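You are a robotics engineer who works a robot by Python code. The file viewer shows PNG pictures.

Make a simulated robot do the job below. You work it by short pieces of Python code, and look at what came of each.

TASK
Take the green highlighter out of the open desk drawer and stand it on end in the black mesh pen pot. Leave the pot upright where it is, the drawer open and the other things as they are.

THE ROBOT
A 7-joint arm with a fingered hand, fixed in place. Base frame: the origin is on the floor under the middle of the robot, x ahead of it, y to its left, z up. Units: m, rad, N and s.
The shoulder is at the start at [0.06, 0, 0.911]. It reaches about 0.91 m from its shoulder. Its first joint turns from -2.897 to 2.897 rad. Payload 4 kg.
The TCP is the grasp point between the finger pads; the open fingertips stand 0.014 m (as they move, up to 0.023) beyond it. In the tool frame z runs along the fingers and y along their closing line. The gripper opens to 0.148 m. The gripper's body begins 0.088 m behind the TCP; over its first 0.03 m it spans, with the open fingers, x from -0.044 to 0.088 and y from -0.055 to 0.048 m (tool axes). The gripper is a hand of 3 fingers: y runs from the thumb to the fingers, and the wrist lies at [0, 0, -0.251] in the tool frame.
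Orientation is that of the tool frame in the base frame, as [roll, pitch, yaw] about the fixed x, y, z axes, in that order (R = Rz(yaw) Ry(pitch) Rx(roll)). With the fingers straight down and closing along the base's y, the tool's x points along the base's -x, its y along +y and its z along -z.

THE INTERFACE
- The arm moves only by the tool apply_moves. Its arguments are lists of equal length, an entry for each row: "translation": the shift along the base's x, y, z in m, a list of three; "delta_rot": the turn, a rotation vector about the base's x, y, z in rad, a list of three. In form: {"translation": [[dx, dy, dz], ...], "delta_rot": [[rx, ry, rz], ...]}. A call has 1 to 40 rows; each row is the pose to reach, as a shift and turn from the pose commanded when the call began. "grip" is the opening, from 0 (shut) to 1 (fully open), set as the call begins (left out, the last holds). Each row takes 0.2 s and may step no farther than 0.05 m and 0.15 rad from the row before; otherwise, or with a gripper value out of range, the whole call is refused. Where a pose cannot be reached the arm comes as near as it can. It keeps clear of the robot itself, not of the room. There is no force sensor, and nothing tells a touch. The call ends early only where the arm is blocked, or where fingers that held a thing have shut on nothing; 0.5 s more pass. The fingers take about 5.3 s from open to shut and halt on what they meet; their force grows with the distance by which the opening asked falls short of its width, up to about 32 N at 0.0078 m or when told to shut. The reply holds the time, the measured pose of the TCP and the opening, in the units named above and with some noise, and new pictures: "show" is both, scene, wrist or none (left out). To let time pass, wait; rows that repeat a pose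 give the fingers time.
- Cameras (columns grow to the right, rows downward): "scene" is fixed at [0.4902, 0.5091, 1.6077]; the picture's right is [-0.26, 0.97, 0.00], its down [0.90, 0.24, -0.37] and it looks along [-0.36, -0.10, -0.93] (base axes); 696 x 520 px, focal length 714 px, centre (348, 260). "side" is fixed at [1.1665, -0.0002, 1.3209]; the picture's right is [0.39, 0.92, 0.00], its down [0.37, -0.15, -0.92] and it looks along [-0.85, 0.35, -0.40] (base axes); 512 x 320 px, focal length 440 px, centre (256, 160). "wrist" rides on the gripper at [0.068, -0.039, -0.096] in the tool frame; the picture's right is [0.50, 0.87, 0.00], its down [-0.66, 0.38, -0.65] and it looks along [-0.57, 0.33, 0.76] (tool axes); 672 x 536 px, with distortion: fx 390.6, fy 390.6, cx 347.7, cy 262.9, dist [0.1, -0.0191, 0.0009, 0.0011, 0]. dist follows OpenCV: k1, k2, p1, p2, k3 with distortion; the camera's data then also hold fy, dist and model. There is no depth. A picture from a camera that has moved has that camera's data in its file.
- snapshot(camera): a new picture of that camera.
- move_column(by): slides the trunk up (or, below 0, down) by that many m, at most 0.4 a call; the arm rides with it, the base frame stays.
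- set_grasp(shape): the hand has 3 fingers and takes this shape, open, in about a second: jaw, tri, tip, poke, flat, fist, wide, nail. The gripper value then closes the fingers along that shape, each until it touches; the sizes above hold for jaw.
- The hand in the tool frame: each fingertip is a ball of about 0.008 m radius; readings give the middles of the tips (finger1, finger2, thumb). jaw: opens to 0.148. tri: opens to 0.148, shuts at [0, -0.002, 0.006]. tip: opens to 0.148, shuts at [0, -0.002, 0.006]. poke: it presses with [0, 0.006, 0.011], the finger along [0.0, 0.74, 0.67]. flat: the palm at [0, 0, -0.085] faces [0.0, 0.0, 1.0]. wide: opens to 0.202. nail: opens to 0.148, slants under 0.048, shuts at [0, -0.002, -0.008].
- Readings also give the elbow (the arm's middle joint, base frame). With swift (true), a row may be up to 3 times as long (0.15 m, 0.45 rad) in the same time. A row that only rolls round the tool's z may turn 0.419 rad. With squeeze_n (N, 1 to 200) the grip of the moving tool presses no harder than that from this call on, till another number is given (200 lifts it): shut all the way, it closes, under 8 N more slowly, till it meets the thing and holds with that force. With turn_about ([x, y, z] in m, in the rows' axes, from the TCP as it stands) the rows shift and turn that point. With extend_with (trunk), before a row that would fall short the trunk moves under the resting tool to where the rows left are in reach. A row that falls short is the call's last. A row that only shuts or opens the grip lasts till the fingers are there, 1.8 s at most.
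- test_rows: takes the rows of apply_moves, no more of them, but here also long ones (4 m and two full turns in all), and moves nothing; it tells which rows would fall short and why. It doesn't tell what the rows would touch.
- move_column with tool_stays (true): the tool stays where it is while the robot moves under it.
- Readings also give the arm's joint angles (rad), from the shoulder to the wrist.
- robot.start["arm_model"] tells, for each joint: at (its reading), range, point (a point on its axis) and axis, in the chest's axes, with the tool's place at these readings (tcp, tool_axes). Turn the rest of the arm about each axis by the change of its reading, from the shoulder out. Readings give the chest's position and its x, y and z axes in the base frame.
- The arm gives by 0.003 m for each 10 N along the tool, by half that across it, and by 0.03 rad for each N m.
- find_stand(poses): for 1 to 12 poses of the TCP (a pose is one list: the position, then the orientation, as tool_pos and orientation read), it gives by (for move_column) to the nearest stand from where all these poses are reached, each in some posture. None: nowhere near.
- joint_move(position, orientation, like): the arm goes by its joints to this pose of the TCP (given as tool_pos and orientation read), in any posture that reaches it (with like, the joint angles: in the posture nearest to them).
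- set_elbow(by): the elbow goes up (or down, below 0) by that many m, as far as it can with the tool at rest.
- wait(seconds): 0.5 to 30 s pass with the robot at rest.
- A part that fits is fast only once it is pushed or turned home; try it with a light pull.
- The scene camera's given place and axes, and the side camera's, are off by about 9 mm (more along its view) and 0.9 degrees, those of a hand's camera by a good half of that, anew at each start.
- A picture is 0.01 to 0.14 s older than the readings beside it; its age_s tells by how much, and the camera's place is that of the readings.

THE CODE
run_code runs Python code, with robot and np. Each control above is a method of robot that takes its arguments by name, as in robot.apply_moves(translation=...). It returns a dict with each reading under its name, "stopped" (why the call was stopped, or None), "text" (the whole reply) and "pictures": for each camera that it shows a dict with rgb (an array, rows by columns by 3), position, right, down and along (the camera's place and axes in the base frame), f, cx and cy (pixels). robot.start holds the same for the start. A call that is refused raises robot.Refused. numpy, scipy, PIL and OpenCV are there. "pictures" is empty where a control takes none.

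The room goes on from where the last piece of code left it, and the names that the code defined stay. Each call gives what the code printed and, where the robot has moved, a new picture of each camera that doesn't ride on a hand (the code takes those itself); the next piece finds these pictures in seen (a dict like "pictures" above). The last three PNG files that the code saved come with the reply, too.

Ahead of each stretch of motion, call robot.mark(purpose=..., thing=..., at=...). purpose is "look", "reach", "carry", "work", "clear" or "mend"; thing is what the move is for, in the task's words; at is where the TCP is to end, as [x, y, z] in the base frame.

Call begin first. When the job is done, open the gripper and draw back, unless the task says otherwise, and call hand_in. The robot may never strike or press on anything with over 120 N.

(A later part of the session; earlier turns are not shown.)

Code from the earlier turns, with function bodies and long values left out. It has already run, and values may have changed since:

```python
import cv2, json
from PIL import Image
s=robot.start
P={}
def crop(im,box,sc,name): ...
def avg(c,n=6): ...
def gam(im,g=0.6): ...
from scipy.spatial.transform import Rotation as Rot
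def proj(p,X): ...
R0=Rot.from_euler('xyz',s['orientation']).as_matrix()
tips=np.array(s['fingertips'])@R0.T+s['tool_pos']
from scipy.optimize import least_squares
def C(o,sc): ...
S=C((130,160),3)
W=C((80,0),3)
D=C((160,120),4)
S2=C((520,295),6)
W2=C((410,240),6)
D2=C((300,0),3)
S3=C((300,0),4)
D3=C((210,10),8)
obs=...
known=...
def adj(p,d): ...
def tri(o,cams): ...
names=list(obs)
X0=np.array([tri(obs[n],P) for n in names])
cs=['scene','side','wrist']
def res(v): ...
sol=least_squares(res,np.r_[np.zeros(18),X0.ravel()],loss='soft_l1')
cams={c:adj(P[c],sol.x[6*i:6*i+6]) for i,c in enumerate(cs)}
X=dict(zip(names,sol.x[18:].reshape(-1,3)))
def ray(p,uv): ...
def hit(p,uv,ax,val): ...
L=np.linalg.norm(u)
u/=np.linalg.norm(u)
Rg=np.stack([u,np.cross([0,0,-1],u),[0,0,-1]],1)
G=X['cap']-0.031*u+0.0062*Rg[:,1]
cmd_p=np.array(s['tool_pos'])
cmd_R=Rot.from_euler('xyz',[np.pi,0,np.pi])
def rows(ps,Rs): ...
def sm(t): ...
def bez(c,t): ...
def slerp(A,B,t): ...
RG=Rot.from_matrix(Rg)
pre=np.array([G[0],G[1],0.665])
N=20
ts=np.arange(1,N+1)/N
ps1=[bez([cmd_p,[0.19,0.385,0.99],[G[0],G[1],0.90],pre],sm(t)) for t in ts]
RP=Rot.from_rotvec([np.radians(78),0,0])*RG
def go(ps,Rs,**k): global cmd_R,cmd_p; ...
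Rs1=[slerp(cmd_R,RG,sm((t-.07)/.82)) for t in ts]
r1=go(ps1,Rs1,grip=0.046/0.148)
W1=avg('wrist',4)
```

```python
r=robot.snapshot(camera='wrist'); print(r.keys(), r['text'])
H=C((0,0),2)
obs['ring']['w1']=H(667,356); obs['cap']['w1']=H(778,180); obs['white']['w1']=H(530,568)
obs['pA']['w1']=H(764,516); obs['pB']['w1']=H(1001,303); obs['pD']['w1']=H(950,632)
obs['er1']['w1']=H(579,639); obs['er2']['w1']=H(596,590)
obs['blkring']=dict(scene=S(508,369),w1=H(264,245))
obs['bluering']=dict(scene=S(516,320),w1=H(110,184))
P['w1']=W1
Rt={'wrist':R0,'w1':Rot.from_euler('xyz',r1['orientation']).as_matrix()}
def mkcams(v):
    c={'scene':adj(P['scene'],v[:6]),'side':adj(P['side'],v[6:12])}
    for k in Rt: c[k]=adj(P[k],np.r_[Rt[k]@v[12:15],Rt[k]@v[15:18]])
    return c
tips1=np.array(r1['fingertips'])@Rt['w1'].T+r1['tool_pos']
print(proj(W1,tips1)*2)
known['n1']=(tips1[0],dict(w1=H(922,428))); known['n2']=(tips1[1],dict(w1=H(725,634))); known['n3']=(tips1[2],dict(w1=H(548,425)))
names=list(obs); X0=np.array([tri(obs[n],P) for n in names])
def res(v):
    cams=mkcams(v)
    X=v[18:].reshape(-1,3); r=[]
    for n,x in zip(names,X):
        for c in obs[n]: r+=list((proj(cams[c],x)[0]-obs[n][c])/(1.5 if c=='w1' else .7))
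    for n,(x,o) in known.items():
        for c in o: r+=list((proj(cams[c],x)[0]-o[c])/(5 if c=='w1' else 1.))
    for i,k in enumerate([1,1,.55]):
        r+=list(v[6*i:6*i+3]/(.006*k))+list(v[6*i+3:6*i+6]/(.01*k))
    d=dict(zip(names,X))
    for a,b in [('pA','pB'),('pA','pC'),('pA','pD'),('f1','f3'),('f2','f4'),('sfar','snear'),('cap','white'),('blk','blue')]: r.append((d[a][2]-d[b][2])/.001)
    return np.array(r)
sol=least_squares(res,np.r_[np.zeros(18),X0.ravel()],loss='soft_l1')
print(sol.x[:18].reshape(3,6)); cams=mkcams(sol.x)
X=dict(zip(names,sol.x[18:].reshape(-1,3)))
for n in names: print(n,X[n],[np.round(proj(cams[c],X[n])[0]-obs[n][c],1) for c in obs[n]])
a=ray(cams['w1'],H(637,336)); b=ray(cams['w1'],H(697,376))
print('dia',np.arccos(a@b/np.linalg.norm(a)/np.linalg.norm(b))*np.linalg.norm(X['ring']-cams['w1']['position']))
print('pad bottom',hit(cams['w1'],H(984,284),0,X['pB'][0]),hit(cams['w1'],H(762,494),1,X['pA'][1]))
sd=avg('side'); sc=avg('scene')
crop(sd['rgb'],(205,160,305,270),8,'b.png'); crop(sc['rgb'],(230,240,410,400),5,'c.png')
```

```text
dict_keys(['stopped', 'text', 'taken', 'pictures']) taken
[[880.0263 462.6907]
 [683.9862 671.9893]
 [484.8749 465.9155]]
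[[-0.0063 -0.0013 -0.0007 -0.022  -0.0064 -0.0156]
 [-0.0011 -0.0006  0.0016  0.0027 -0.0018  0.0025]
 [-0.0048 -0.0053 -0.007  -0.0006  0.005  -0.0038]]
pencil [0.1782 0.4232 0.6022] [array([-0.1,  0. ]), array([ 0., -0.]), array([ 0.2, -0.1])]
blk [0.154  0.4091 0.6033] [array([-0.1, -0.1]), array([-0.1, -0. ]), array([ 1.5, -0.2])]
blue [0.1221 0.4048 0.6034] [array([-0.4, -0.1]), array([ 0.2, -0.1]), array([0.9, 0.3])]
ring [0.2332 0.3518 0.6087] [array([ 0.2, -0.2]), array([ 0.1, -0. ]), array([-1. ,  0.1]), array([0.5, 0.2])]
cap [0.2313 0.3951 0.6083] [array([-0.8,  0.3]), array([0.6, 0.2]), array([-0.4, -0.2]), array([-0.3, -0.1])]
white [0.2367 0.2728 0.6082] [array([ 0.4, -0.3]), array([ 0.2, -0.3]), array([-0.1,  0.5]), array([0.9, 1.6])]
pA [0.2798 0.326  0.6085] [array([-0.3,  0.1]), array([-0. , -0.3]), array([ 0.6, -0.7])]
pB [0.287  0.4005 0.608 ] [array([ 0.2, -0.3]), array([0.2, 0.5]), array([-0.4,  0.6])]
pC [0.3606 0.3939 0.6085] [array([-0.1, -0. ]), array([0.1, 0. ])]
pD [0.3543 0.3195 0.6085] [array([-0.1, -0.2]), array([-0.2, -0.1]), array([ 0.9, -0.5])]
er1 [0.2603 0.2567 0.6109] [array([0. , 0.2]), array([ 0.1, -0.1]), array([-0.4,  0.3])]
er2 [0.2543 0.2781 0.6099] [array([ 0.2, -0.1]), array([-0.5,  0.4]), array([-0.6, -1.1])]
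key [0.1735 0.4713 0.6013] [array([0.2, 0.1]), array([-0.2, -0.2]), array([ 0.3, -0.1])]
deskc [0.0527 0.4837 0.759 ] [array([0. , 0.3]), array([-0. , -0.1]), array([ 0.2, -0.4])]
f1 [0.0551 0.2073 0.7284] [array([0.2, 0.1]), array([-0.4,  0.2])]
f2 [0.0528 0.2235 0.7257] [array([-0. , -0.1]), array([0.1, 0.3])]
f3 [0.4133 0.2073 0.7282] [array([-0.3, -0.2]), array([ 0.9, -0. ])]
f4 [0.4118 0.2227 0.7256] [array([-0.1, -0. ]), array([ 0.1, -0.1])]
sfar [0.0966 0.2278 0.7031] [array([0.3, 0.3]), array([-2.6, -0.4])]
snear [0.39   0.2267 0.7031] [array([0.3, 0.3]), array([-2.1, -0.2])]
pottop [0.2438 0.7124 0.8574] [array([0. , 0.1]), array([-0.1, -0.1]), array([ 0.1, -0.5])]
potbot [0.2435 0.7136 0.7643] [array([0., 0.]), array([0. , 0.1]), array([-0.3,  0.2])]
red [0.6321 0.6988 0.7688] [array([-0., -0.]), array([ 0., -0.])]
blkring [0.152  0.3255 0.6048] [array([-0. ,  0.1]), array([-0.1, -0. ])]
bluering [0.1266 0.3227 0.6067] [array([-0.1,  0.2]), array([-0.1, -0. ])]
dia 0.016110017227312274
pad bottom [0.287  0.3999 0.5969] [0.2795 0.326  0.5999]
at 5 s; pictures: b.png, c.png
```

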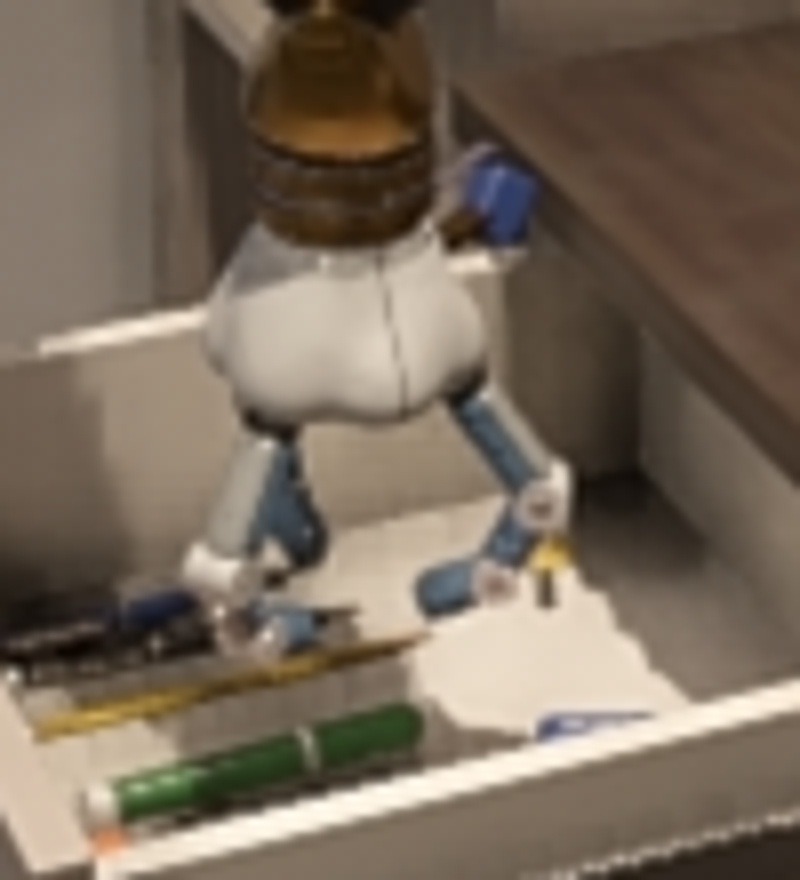

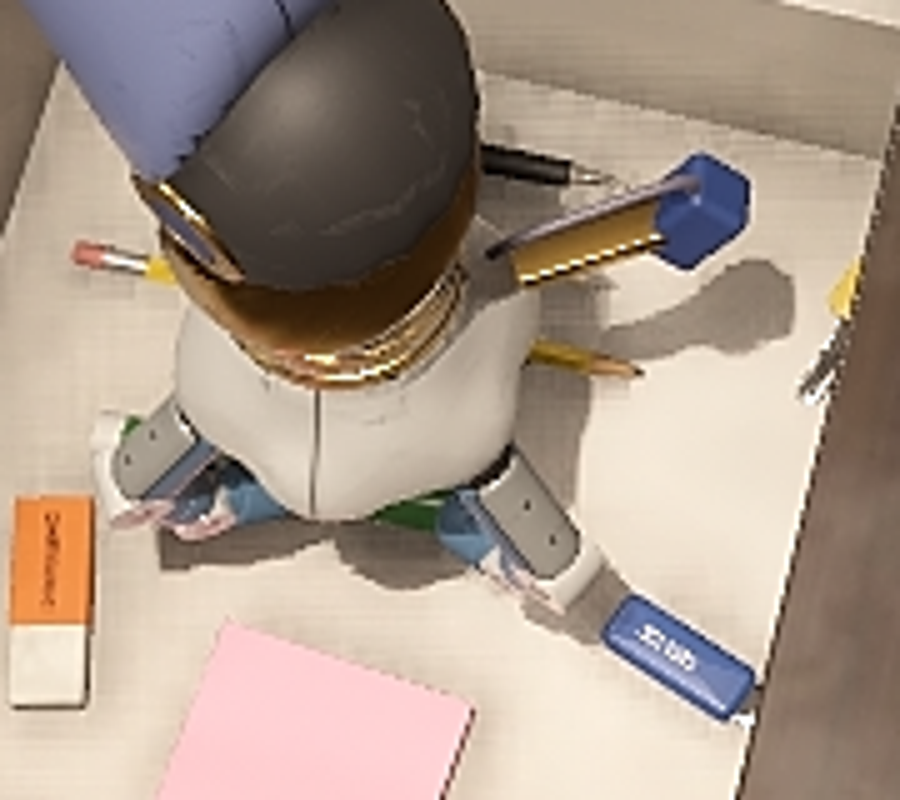

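```python
def camR(p): return np.stack([p['right'],p['down'],p['along']],1)
Rc_t=R0.T@camR(P['wrist']); pc_t=R0.T@(P['wrist']['position']-np.array(s['tool_pos'])); print(Rc_t,pc_t)
def toolpose(p):
    R=camR(p)@Rc_t.T; return p['position']-R@pc_t,R
t1,R1=toolpose(W1); print(t1,Rot.from_matrix(R1).as_euler('xyz'),cmd_p)
print(robot.test_rows(translation=[[0,0,0]],delta_rot=[[0,0,0]])['text'])
Rt['w1']=R1
rr=.031
tl=np.array([[rr*.866,rr/2,-.008],[-rr*.866,rr/2,-.008],[0,-rr,-.008]])
tips1=tl@R1.T+t1
print(proj(W1,tips1)*2)
known['n1']=(tips1[0],dict(w1=H(922,428),side=(205+438/8,160+590/8))); known['n2']=(tips1[1],dict(w1=H(725,636))); known['n3']=(tips1[2],dict(w1=H(548,425)))
sol=least_squares(res,sol.x,loss='soft_l1')
print(sol.x[:18].reshape(3,6)); cams=mkcams(sol.x)
X=dict(zip(names,sol.x[18:].reshape(-1,3)))
for n in ['ring','cap','white','pencil','pA','pB','key','deskc','pottop','potbot']: print(n,X[n],[np.round(proj(cams[c],X[n])[0]-obs[n][c],1) for c in obs[n]])
for n,(x,o) in known.items(): print(n,[np.round(proj(cams[c],x)[0]-o[c],1) for c in o])
print('pencil',[hit(cams['w1'],H(*q),2,X['pencil'][2]) for q in [(527,0),(470,150),(415,295)]])
im=cv2.resize(gam(W1['rgb']),None,fx=2,fy=2,interpolation=cv2.INTER_CUBIC)
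def drawball(im,cam,c,r,sc=2,o=(0,0),col=(255,0,0)):
    d=c-cam['position']; a=np.cross(d,[0.3,0.2,1]); a/=np.linalg.norm(a); b=np.cross(d,a); b/=np.linalg.norm(b)
    th=np.linspace(0,2*np.pi,40); pts=(proj(cam,c+r*(np.outer(np.cos(th),a)+np.outer(np.sin(th),b)))-o)*sc
    cv2.polylines(im,[pts.round().astype(np.int32)],True,col,1)
for t in tips1: drawball(im,cams['w1'],t,.008)
for n in ['ring','cap','white']: drawball(im,cams['w1'],X[n],.008,col=(255,255,0))
Image.fromarray(im).save('a.png')
```

```text
[[ 0.4992 -0.6545 -0.5679]
 [ 0.8664  0.3759  0.3284]
 [-0.0014 -0.656   0.7547]] [ 0.0675 -0.0382 -0.0965]
[0.2369 0.3675 0.6651] [3.1412 0.0019 1.6228] [0.2361 0.3662 0.665 ]
every row is in reach
fingertips at the last pose, as now bent (base frame): [[0.25, 0.394, 0.674], [0.253, 0.341, 0.674], [0.206, 0.365, 0.674]]
[[886.5623 443.7711]
 [691.4829 661.7483]
 [493.6054 444.4519]]
[[-0.007  -0.0025 -0.0004 -0.0191 -0.0073 -0.014 ]
 [-0.0002  0.0001  0.0018  0.0044 -0.0031  0.0038]
 [-0.003  -0.0056 -0.0049 -0.0031  0.0014 -0.0052]]
ring [0.2333 0.353  0.607 ] [array([ 0.2, -0.1]), array([ 0.1, -0. ]), array([-1. ,  0.2]), array([0.3, 0.3])]
cap [0.2313 0.3964 0.6067] [array([-0.8,  0.3]), array([0.8, 0.2]), array([-0.4, -0.1]), array([-0.4, -0.1])]
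white [0.237  0.2739 0.6066] [array([ 0.4, -0.3]), array([ 0.1, -0.3]), array([-0. ,  0.5]), array([0.8, 1.5])]
pencil [0.1781 0.4243 0.6008] [array([-0.1,  0. ]), array([ 0., -0.]), array([ 0.2, -0.1])]
pA [0.28   0.3272 0.607 ] [array([-0.3,  0.1]), array([ 0. , -0.2]), array([ 0.5, -0.6])]
pB [0.287  0.4018 0.6065] [array([ 0.2, -0.3]), array([0.3, 0.4]), array([-0.4,  0.8])]
key [0.1734 0.4724 0.6   ] [array([0.1, 0.1]), array([-0.2, -0.1]), array([ 0.3, -0.1])]
deskc [0.052  0.4842 0.7574] [array([0. , 0.2]), array([-0. , -0.1]), array([ 0.1, -0.3])]
pottop [0.2429 0.7135 0.8565] [array([0.1, 0.1]), array([-0.1, -0.1]), array([-0. , -0.4])]
potbot [0.2427 0.7149 0.7634] [array([0., 0.]), array([0.1, 0.1]), array([-0.4,  0.3])]
t2 [array([0.1, 0.3]), array([-0. ,  0.2])]
th [array([ 1.2, -0.7]), array([ 0.6, -0. ])]
t1 [array([-1.5, -0.6]), array([-0. ,  0.5])]
n1 [array([-0.7, -1.5]), array([ 0.2, -0.2])]
n2 [array([-1.6,  2.4])]
n3 [array([-3.4,  0.1])]
pencil [array([0.179 , 0.3943, 0.6008]), array([0.1796, 0.3665, 0.6008]), array([0.1808, 0.3321, 0.6008])]
at 5 s; pictures: scene, side, a.png
```

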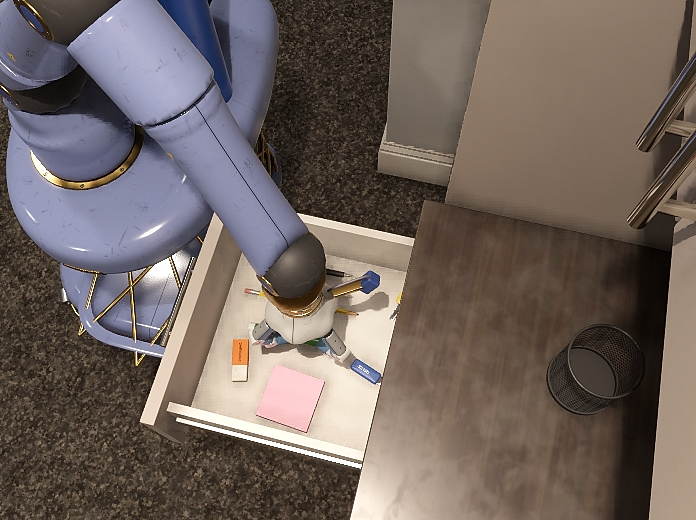

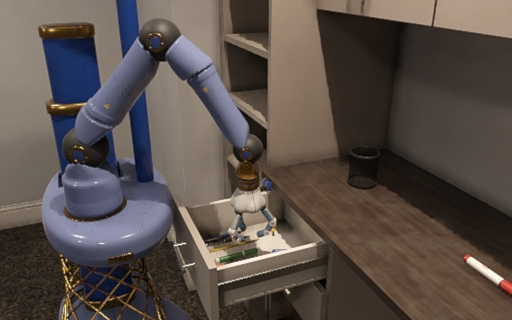

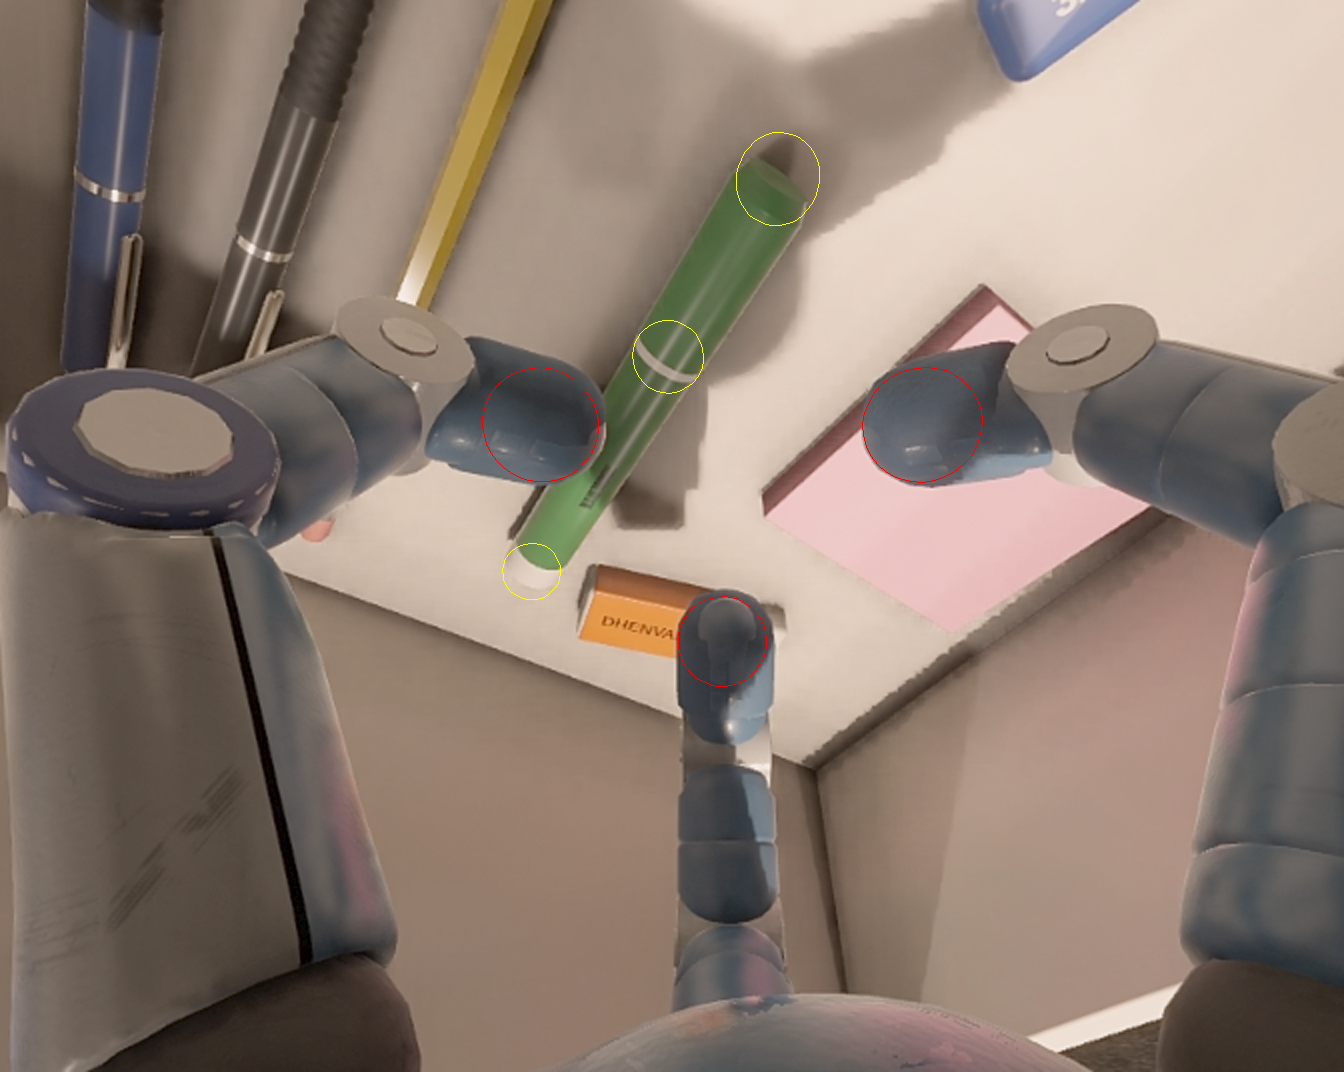

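```python
G=np.array([0.2383,0.3675,0.5975])
robot.mark(purpose='reach',thing='green highlighter',at=G.tolist())
fr=[.12,.36,.62,.82,.93,.98,1]
ps=[np.r_[(cmd_p+(G-cmd_p)*min(1,f*1.6))[:2],cmd_p[2]+(G[2]-cmd_p[2])*f] for f in fr]
r2=go(ps,[RG]*len(ps),grip=0.042/0.148)
W2p=avg('wrist',4)
def wcam(p):
    t,R=toolpose(p); return adj(p,np.r_[R@sol.x[12:15],R@sol.x[15:18]]),t,R
c2,t2,R2=wcam(W2p); print(t2)
im=cv2.resize(gam(W2p['rgb']),None,fx=2,fy=2,interpolation=cv2.INTER_CUBIC)
for t in np.array(r2['fingertips'])@R2.T+t2: drawball(im,c2,t,.008)
for n in ['ring','cap','white']: drawball(im,c2,X[n],.008,col=(255,255,0))
Image.fromarray(im).save('a.png')
```

```text
time: 7.1
tool_pos: [0.2386, 0.367, 0.6008]
orientation: [3.14, 0.003, 1.622]
width: 0.0406
shape: nail
fingertips: [[0.0244, 0.0138, -0.0078], [-0.0254, 0.0141, -0.0081], [0.0001, -0.0289, -0.0084]]
joint angles: [-1.15, 0.737, -0.035, 2.018, 0.056, 0.391, 1.023]
elbow: [0.1654, 0.2313, 1.1366]
joints allow a turn about the tool's z of: [2.793, -5.061]
trunk travel left (down, up): [-0.346, 0.244]
chest position: [-0.0004, 0.0002, 0.9103]
chest axes: [[1.0, 0.0, 0.0], [0.0, 1.0, -0.0002], [0.0, 0.0002, 1.0]]
[0.2372 0.3677 0.5983]
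at 7 s; pictures: scene, side, a.png
```

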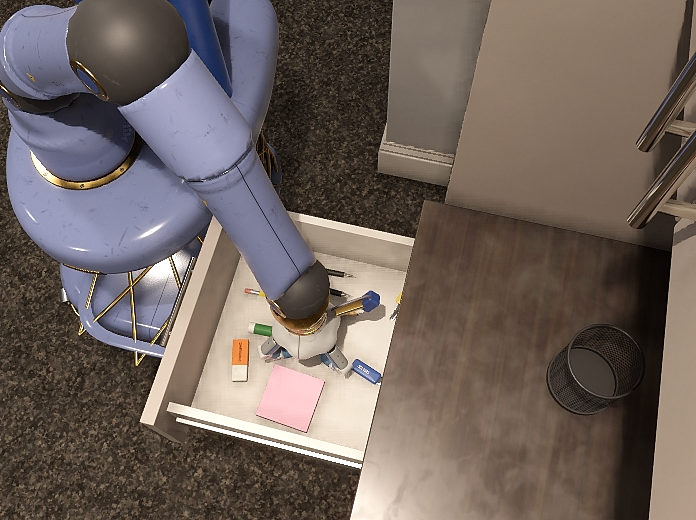

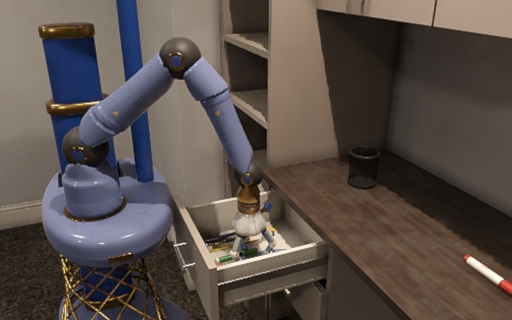

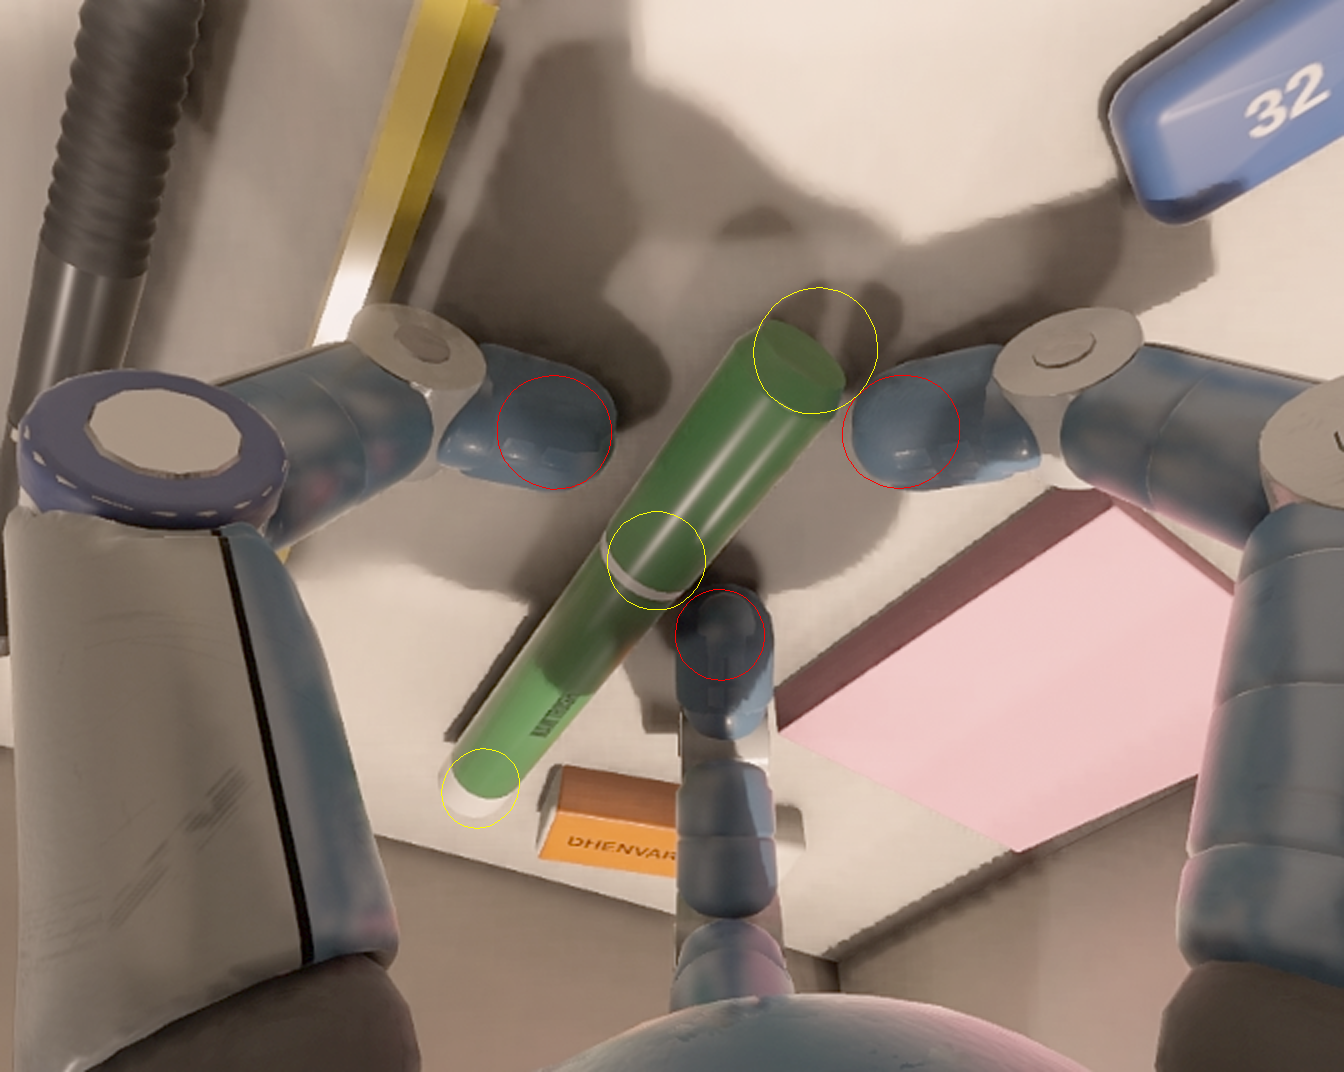

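```python
pp=[toolpose(robot.snapshot(camera='wrist')['pictures']['wrist'])[0] for i in range(6)]; print(np.array(pp))
P['w2']=W2p; Rt['w2']=R2
obs['ring']['w2']=H(644,566); obs['cap']['w2']=H(803,358); obs['pA']['w2']=H(781,731); obs['pB']['w2']=H(1114,506); obs['pD']['w2']=H(1020,852); obs['er1']['w2']=H(538,857); obs['er2']['w2']=H(556,806)
def res(v):
    cams=mkcams(v)
    X=v[18:].reshape(-1,3); r=[]
    for n,x in zip(names,X):
        for c in obs[n]: r+=list((proj(cams[c],x)[0]-obs[n][c])/(1.5 if c in('w1','w2') else .7))
    for n,(x,o) in known.items():
        for c in o: r+=list((proj(cams[c],x)[0]-o[c])/(2 if c=='w1' else 1.))
    for i,k in enumerate([1,1,.55]):
        r+=list(v[6*i:6*i+3]/(.006*k))+list(v[6*i+3:6*i+6]/(.01*k))
    d=dict(zip(names,X))
    for a,b in [('pA','pB'),('pA','pC'),('pA','pD'),('f1','f3'),('f2','f4'),('sfar','snear'),('cap','white'),('blk','blue')]: r.append((d[a][2]-d[b][2])/.001)
    return np.array(r)
sol=least_squares(res,sol.x,loss='soft_l1')
print(sol.x[:18].reshape(3,6)); cams=mkcams(sol.x)
X=dict(zip(names,sol.x[18:].reshape(-1,3)))
for n in ['ring','cap','white','pencil','pA','pB','key','deskc','pottop','potbot']: print(n,X[n],[np.round(proj(cams[c],X[n])[0]-obs[n][c],1) for c in obs[n]])
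print('pad bottom',hit(cams['w2'],H(777,692),1,X['pA'][1]))
```

```text
[[0.2372 0.3677 0.5983]
 [0.2372 0.3677 0.5983]
 [0.2372 0.3677 0.5983]
 [0.2372 0.3677 0.5983]
 [0.2372 0.3677 0.5983]
 [0.2372 0.3677 0.5983]]
[[-0.0065 -0.0015 -0.0012 -0.0212 -0.0062 -0.0149]
 [-0.001   0.0001  0.0018  0.0027 -0.0024  0.0032]
 [-0.0028 -0.0057 -0.0054 -0.0019  0.0022 -0.0036]]
ring [0.2324 0.3522 0.6079] [array([ 0.3, -0.4]), array([ 0.2, -0. ]), array([-1.1,  0. ]), array([-1.9,  2.1]), array([ 2.8, -0.7])]
cap [0.2305 0.3955 0.6071] [array([-0.7,  0.1]), array([0.8, 0.1]), array([-0.5, -0.2]), array([-3.3,  1.8]), array([ 1.2, -1.1])]
white [0.2364 0.2731 0.6068] [array([ 0.4, -0.2]), array([ 0.2, -0.1]), array([-0.1,  0.7]), array([-0.1,  2.5])]
pencil [0.1776 0.4234 0.6011] [array([-0.1,  0. ]), array([ 0., -0.]), array([ 0.1, -0. ])]
pA [0.2793 0.3263 0.6071] [array([-0.2,  0.1]), array([ 0.2, -0.2]), array([-1. ,  0.2]), array([ 1. , -0.2])]
pB [0.2862 0.4005 0.6064] [array([ 0. , -0.4]), array([0.2, 0.1]), array([-4.1,  2.4]), array([ 1.8, -0.5])]
key [0.173  0.4716 0.6003] [array([0.2, 0.1]), array([-0.2, -0.1]), array([ 0.3, -0.1])]
deskc [0.0517 0.4838 0.7576] [array([0. , 0.2]), array([-0. , -0.1]), array([ 0.1, -0.3])]
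pottop [0.243  0.7128 0.8564] [array([0.1, 0. ]), array([-0.1, -0.1]), array([ 0. , -0.4])]
potbot [0.2428 0.714  0.7634] [array([0., 0.]), array([0.1, 0.1]), array([-0.3,  0.2])]
pad bottom [0.2788 0.3263 0.5979]
at 7 s; pictures: none, as the robot has not moved
```

```python
G2=np.array([0.2378,0.3670,0.5965])
robot.mark(purpose='reach',thing='green highlighter',at=G2.tolist())
r3=go([G2]*2,[RG]*2,grip=0,squeeze_n=5)
def wshot(name='a.png'):
    p=avg('wrist',3); Image.fromarray(cv2.resize(gam(p['rgb']),None,fx=2,fy=2,interpolation=cv2.INTER_CUBIC)).save(name); print(toolpose(p)[0]); return p
W3=wshot()
```

```text
time: 8.0
tool_pos: [0.2381, 0.368, 0.5993]
orientation: [-3.141, 0.003, 1.622]
width: 0.0284
shape: nail
fingertips: [[0.0189, 0.011, -0.0087], [-0.0185, 0.0112, -0.009], [0.0003, -0.0206, -0.0081]]
joint angles: [-1.147, 0.738, -0.033, 2.018, 0.056, 0.389, 1.021]
elbow: [0.1654, 0.2313, 1.1366]
joints allow a turn about the tool's z of: [2.793, -5.061]
trunk travel left (down, up): [-0.346, 0.244]
chest position: [-0.0005, 0.0001, 0.9103]
chest axes: [[1.0, 0.0, 0.0001], [0.0, 1.0, -0.0001], [-0.0001, 0.0001, 1.0]]
[0.2379 0.3674 0.5974]
at 8 s; pictures: scene, side, a.png
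```

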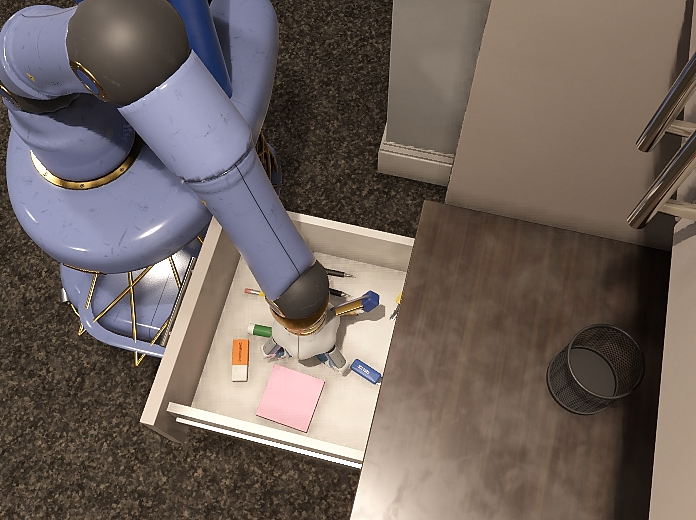

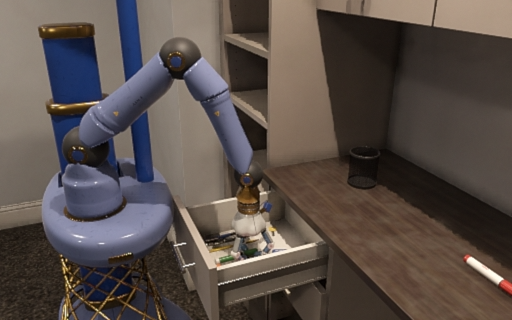

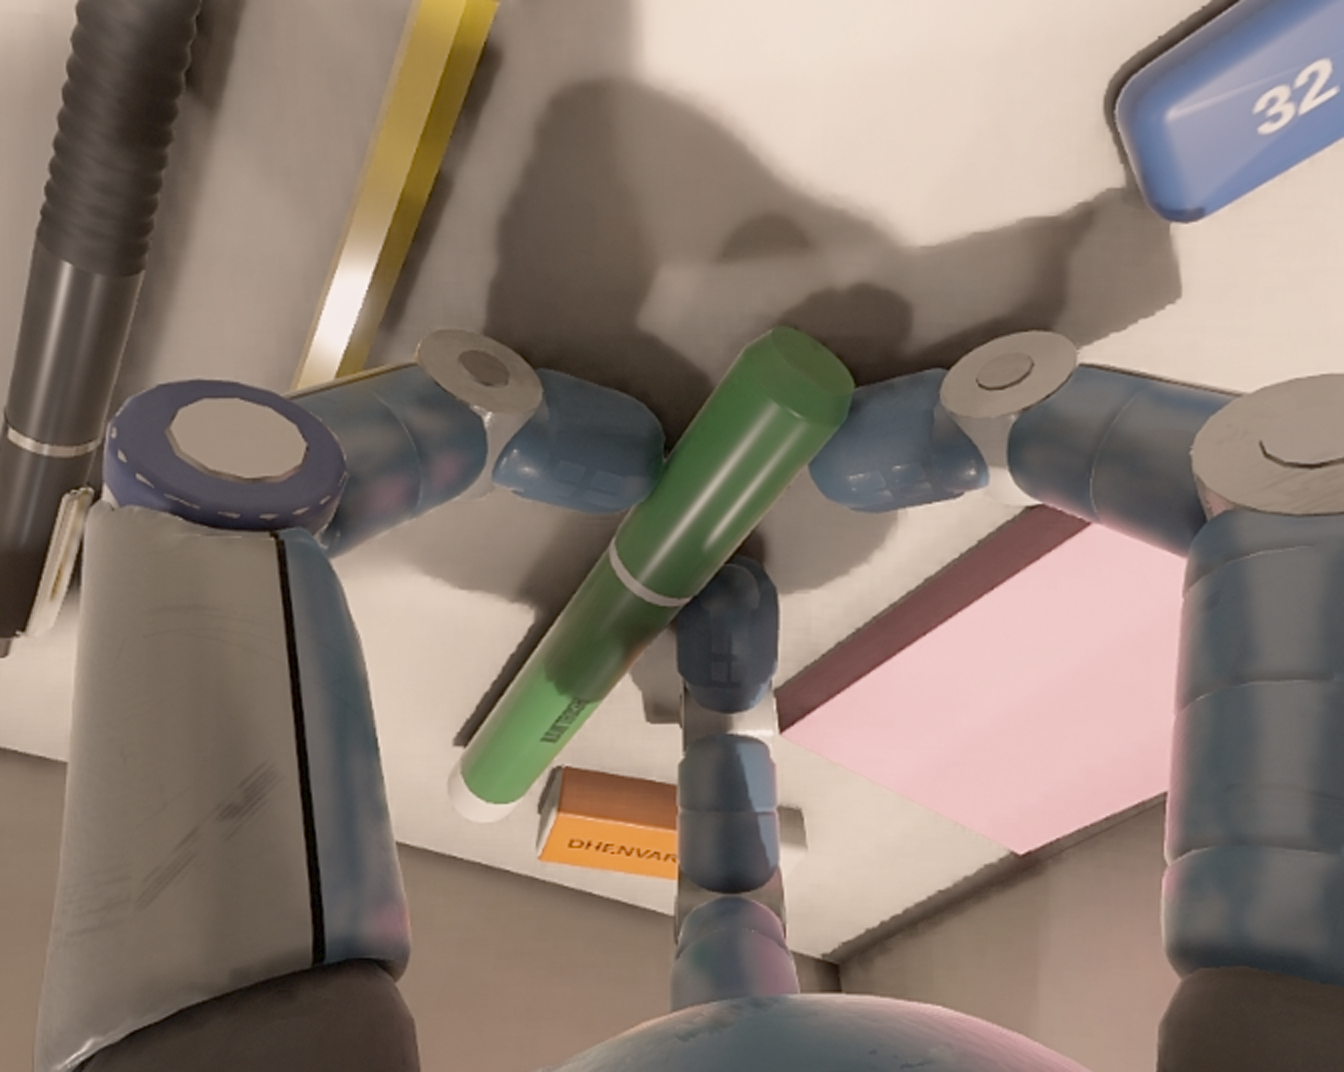

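```python
robot.mark(purpose='carry',thing='green highlighter',at=[0.247,0.69,0.92])
zs=[.604,.612,.620,.628,.638,.652,.668,.680]
r4=go([np.r_[G2[:2],z] for z in zs],[RG]*len(zs))
W4=wshot()
sd=avg('side'); crop(sd['rgb'],(200,150,300,260),8,'b.png')
```

```text
time: 10.1
tool_pos: [0.2387, 0.3667, 0.6802]
orientation: [3.14, 0.003, 1.622]
width: 0.0219
shape: nail
fingertips: [[0.0138, 0.0087, -0.009], [-0.0138, 0.0089, -0.0091], [0.0005, -0.0208, -0.0099]]
joint angles: [-1.162, 0.531, -0.052, 2.035, 0.044, 0.579, 1.033]
elbow: [0.1411, 0.1836, 1.1865]
joints allow a turn about the tool's z of: [2.618, -5.061]
trunk travel left (down, up): [-0.346, 0.244]
chest position: [-0.0004, 0.0002, 0.9103]
chest axes: [[1.0, 0.0, 0.0], [0.0, 1.0, -0.0002], [0.0, 0.0002, 1.0]]
[0.2375 0.3677 0.6795]
at 10 s; pictures: scene, side, a.png, b.png
```

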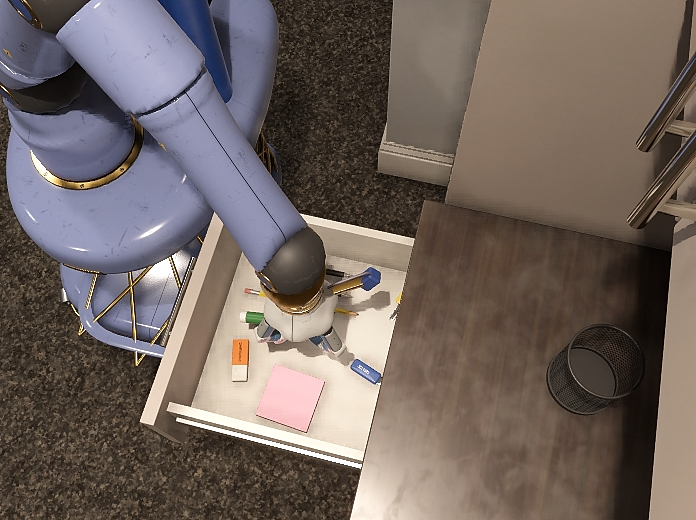

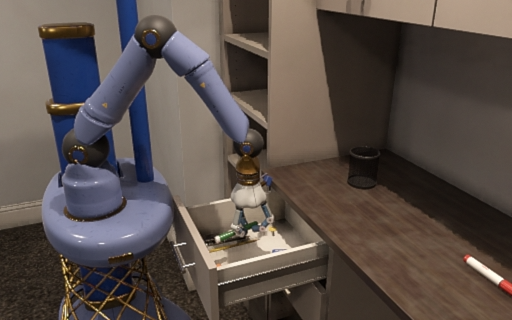

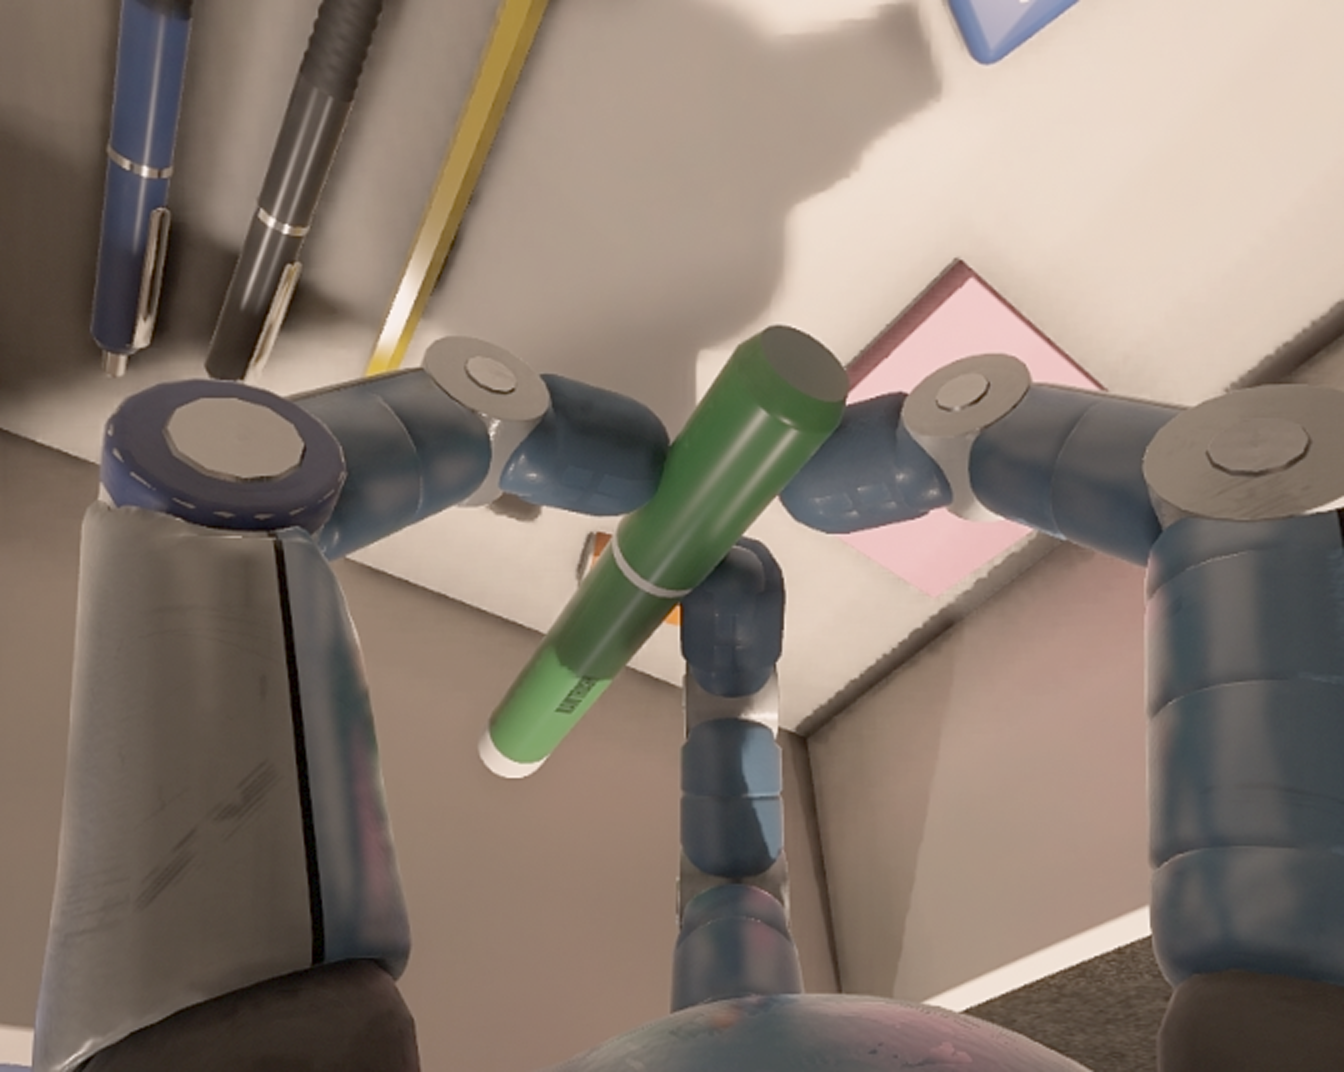

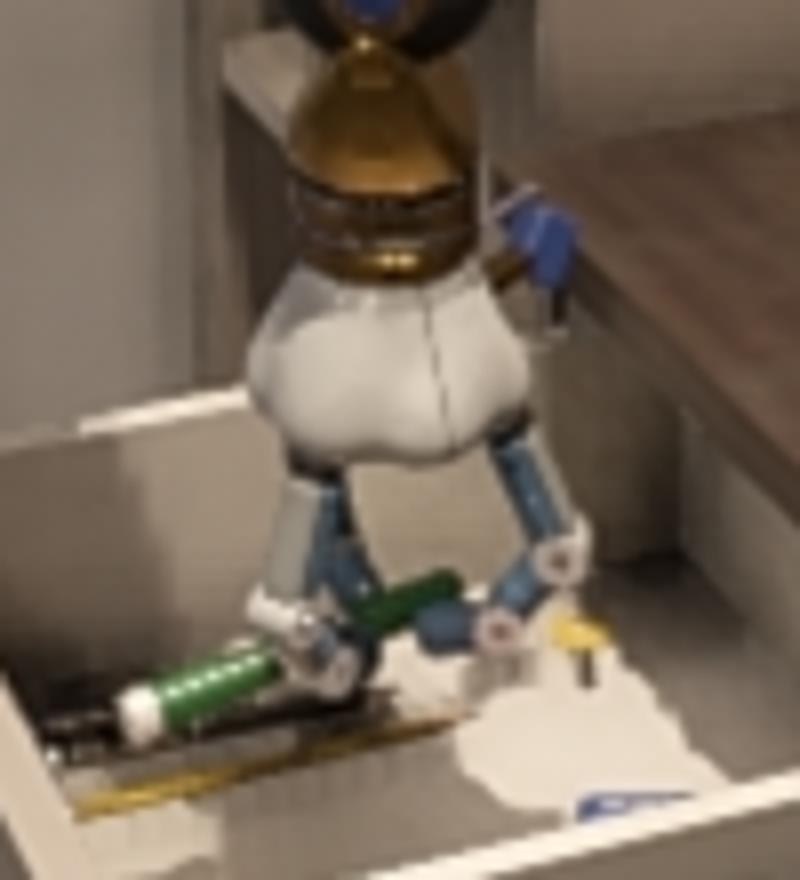

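```python
c4,t4,R4=wcam(W4); cc=dict(cams); cc['w']=c4
D4=C((200,150),8)
wE=tri(dict(w=H(513,749),side=D4(127,718),scene=(240.3,316.5)),cc); cE=tri(dict(w=H(803,364),side=D4(456,588)),cc)
wt=R4.T@(wE-t4); ct=R4.T@(cE-t4); print(wt,ct,np.linalg.norm(wt-ct),(ct-wt)/np.linalg.norm(wt-ct))
# finger joints: discs on plane 0.009 off the finger's plane
def onplane(cam,uv,p0,n):
    d=ray(cam,uv); return cam['position']+d*((p0-cam['position'])@n)/(d@n)
n1=np.array([.5,-.866,0]); e1=np.array([.866,.5,0])
for nm,uv,off in [('dj',H(962,391),.0095),('kn',H(1258,446),.011)]:
    q=R4.T@(onplane(c4,uv,t4+R4@n1*off,R4@n1)-t4); print(nm,q@e1,q[2])
for nm,uv,off in [('tip',D4(440,625),0),('dj',D4(499,633),-.0095),('kn',D4(560,562),-.011),('base',D4(505,425),0)]:
    q=R4.T@(onplane(cams['side'],uv,t4+R4@n1*off,R4@n1)-t4); print('side',nm,q@e1,q[2])
# pot rim radius
for uv in [S2(293,370),S2(500,183),S2(738,430),S2(540,614),S2(360,543),S2(660,250)]:
    q=hit(cams['scene'],uv,2,X['pottop'][2]); print(q,np.linalg.norm(q-X['pottop']))
```

```text
[-0.0935 -0.0003  0.0025] [ 0.0284 -0.0065 -0.0125] 0.12296294570901424 [ 0.9912 -0.0502 -0.1223]
dj 0.037266520070745254 -0.01775031996547715
kn 0.055834461903794076 -0.04473769092986988
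side tip 0.016422275900202458 -0.010337301578217382
side dj 0.036619416788347216 -0.014387150253200937
side kn 0.05622865953972385 -0.043417587084533714
side base 0.03713964826291276 -0.08702063764761617
[0.2474 0.6737 0.8564] 0.03928377014597759
[0.2041 0.7052 0.8564] 0.039689337742640246
[0.2395 0.7509 0.8564] 0.03824777411197094
[0.2804 0.7209 0.8564] 0.038199245467669576
[0.2754 0.6892 0.8564] 0.04007628959929573
[0.2098 0.7342 0.8564] 0.0395612858407606
at 10 s; pictures: none, as the robot has not moved
```

```python
PC=np.array([0.2428,0.7133]); PR=.039; PZ=.856
def dpot(q):
    q=np.atleast_2d(q); dr=np.abs(np.linalg.norm(q[:,:2]-PC,axis=1)-PR); dz=np.maximum(q[:,2]-PZ,0); return np.hypot(dr,dz)-.002
def hand(op):
    pts=[];rs=[]
    for ang,r0 in [(30,0),(150,0),(270,.003)]:
        e=np.array([np.cos(np.radians(ang)),np.sin(np.radians(ang)),0]); o=max(op,r0)
        ch=[(e*(.0163+o)+[0,0,-.009],.0085),(e*(.037+o)+[0,0,-.016],.011),(e*(.056+o*.9)+[0,0,-.044],.012),(e*.037+[0,0,-.087],.011)]
        for (a,ra),(b,rb) in zip(ch,ch[1:]):
            for t in np.linspace(0,1,8): pts.append(a+(b-a)*t); rs.append(ra+(rb-ra)*t)
    pts.append(np.array([0,0,-.115])); rs.append(.055)
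    return np.array(pts),np.array(rs)
hp,hr=hand(.008)
def pen(): return wt+np.outer(np.linspace(0,1,30),ct-wt)
def clear(p,R):
    return (dpot(R.apply(hp)+p)-hr).min(),(dpot(R.apply(pen())+p)-.008).min()
ax=(ct-wt)/np.linalg.norm(ct-wt)
for pitch in [83,75,70,65,60,55]:
  for roll in [0,-10,-18]:
    R=Rot.from_rotvec([np.radians(pitch),0,0])*RG*Rot.from_rotvec([0,0,np.radians(roll)])
    best=None
    for dx in np.arange(-.025,.026,.005):
      for dy in np.arange(-.025,.026,.005):
        if np.hypot(dx,dy)>.024: continue
        for z in np.arange(.79,.85,.002):
            p=np.r_[PC+[dx,dy],z]-R.apply(wt)
            if best and z>=best[0]: break
            if min(clear(p,R))>.005: best=(z,dx,dy,p);break
    print(pitch,roll,R.apply(ax),np.round(best[:3],3),best[3])
```

```text
83 0 [-0.099  -0.001   0.9951] [ 0.816  0.02  -0.01 ] [0.2585 0.7122 0.909 ]
83 -10 [-0.2689 -0.0049  0.9631] [ 0.816  0.01  -0.02 ] [0.2323 0.7019 0.9069]
83 -18 [-0.3993 -0.0106  0.9168] [ 0.816  0.01  -0.02 ] [0.2198 0.7015 0.9032]
75 0 [-0.099   0.1375  0.9855] [ 0.816  0.02  -0.01 ] [0.2585 0.725  0.9069]
75 -10 [-0.2689  0.1292  0.9545] [ 0.816  0.005 -0.02 ] [0.2273 0.7145 0.9048]
75 -18 [-0.3993  0.1171  0.9093] [ 0.816  0.    -0.02 ] [0.2098 0.7135 0.9012]
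70 0 [-0.099   0.2229  0.9698] [ 0.816  0.02  -0.01 ] [0.2585 0.7329 0.9046]
70 -10 [-0.2689  0.2119  0.9396] [ 0.816 -0.005 -0.02 ] [0.2173 0.7221 0.9026]
70 -18 [-0.3993  0.1959  0.8957] [ 0.814  0.    -0.02 ] [0.2098 0.7209 0.8971]
65 0 [-0.099   0.3066  0.9467] [ 0.816 -0.01   0.005] [0.2285 0.7555 0.9017]
65 -10 [-0.2689  0.2929  0.9175] [ 0.814 -0.005 -0.005] [0.2173 0.7446 0.8978]
65 -18 [-0.3993  0.2732  0.8752] [ 0.812  0.    -0.01 ] [0.2098 0.738  0.8924]
60 0 [-0.099   0.3879  0.9164] [ 0.816 -0.015 -0.005] [0.2235 0.7528 0.8981]
60 -10 [-0.2689  0.3718  0.8885] [ 0.812 -0.005 -0.01 ] [0.2173 0.7467 0.8923]
60 -18 [-0.3993  0.3484  0.848 ] [ 0.81   0.005 -0.01 ] [0.2148 0.7449 0.887 ]
55 0 [-0.099   0.4663  0.8791] [ 0.814 -0.01  -0.01 ] [0.2285 0.7548 0.892 ]
55 -10 [-0.2689  0.4478  0.8527] [ 0.812 -0.005 -0.02 ] [0.2173 0.7436 0.8882]
55 -18 [-0.3993  0.421   0.8144] [ 0.81   0.005 -0.02 ] [0.2148 0.7414 0.8831]
at 10 s; pictures: none, as the robot has not moved
```

```python
RP=Rot.from_rotvec([np.radians(77),0,0])*RG
foot=np.r_[PC+[0.004,-0.005],0.882]
PP=foot-RP.apply(wt); print(PP)
N=22; ts=np.arange(1,N+1)/N
ps=[bez([cmd_p,[.238,.37,.93],[.248,.60,1.02],PP],sm(t)) for t in ts]
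Rs=[slerp(RG,RP,sm((t-.08)/.82)) for t in ts]
for p,R in zip(ps,Rs): print(p,p+R.apply(wt),np.round(clear(p,R),3))
tr=robot.test_rows(**rows(ps,Rs))['text']; print(tr)
if tr.startswith('every row'):
    robot.mark(purpose='carry',thing='green highlighter',at=[float(PP[0]),float(PP[1]),0.906])
    r5=go(ps,Rs)
    W5=wshot(); sd=avg('side'); sc=avg('scene')
    crop(gam(sd['rgb']),(290,80,400,200),8,'b.png'); crop(gam(sc['rgb']),(520,260,690,430),6,'c.png')
```

```text
[0.2425 0.7269 0.9736]
[0.2378 0.3671 0.6845] [0.2421 0.2737 0.682 ] [0.238 0.269]
[0.2378 0.3676 0.6972] [0.2421 0.2742 0.6946] [0.238 0.269]
[0.2379 0.3692 0.7168] [0.2422 0.2758 0.7126] [0.237 0.268]
[0.2381 0.3727 0.7417] [0.2424 0.2796 0.7339] [0.235 0.265]
[0.2383 0.3792 0.7704] [0.2426 0.2867 0.7572] [0.231 0.259]
[0.2387 0.3893 0.8011] [0.243  0.298  0.7812] [0.225 0.25 ]
[0.2393 0.4036 0.8323] [0.2436 0.3144 0.8046] [0.218 0.237]
[0.2399 0.4222 0.8627] [0.2443 0.3361 0.8265] [0.211 0.222]
[0.2407 0.445  0.891 ] [0.245  0.3631 0.846 ] [0.2   0.208]
[0.2415 0.4714 0.9163] [0.2458 0.3949 0.8626] [0.19  0.196]
[0.2423 0.5005 0.9379] [0.2466 0.4304 0.8761] [0.182 0.184]
[0.243  0.5313 0.9555] [0.2473 0.4686 0.8862] [0.171 0.173]
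[0.2436 0.5627 0.9687] [0.2479 0.5077 0.8932] [0.156 0.152]
[0.2439 0.5935 0.9778] [0.2482 0.5465 0.8971] [0.138 0.123]
[0.2441 0.6226 0.9831] [0.2484 0.5832 0.8984] [0.119 0.091]
[0.2441 0.6491 0.9852] [0.2484 0.6167 0.8976] [0.102 0.061]
[0.2439 0.6722 0.9848] [0.2482 0.6458 0.8951] [0.09  0.039]
[0.2436 0.6916 0.9826] [0.2479 0.6696 0.8918] [0.082 0.026]
[0.2432 0.7068 0.9796] [0.2475 0.6875 0.8882] [0.074 0.025]
[0.2429 0.7178 0.9766] [0.2472 0.6993 0.885 ] [0.068 0.028]
[0.2426 0.7246 0.9744] [0.2469 0.706  0.8828] [0.064 0.031]
[0.2425 0.7269 0.9736] [0.2468 0.7083 0.882 ] [0.063 0.032]
every row is in reach
fingertips at the last pose, as now bent (base frame): [[0.251, 0.722, 0.991], [0.253, 0.715, 0.964], [0.223, 0.718, 0.976]]
time: 14.8
tool_pos: [0.2441, 0.7265, 0.9751]
orientation: [2.933, -1.334, 1.786]
width: 0.0076
shape: nail
fingertips: [[0.01, 0.0061, -0.0079], [-0.0097, 0.006, -0.0081], [-0.0005, -0.0122, -0.0077]]
joint angles: [-1.005, 0.616, 0.291, 1.511, 2.276, 0.367, -1.035]
elbow: [0.1725, 0.192, 1.1652]
joints allow a turn about the tool's z of: [4.887, -2.793]
trunk travel left (down, up): [-0.346, 0.244]
chest position: [-0.0004, 0.0002, 0.91]
chest axes: [[1.0, 0.0, 0.0], [0.0, 1.0, -0.0002], [0.0, 0.0002, 1.0]]
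stopped in row 22: the held thing left the tool; the commanded pose is now the measured one
[0.2432 0.7273 0.9741]
at 15 s; pictures: scene, side, a.png, b.png, c.png
```

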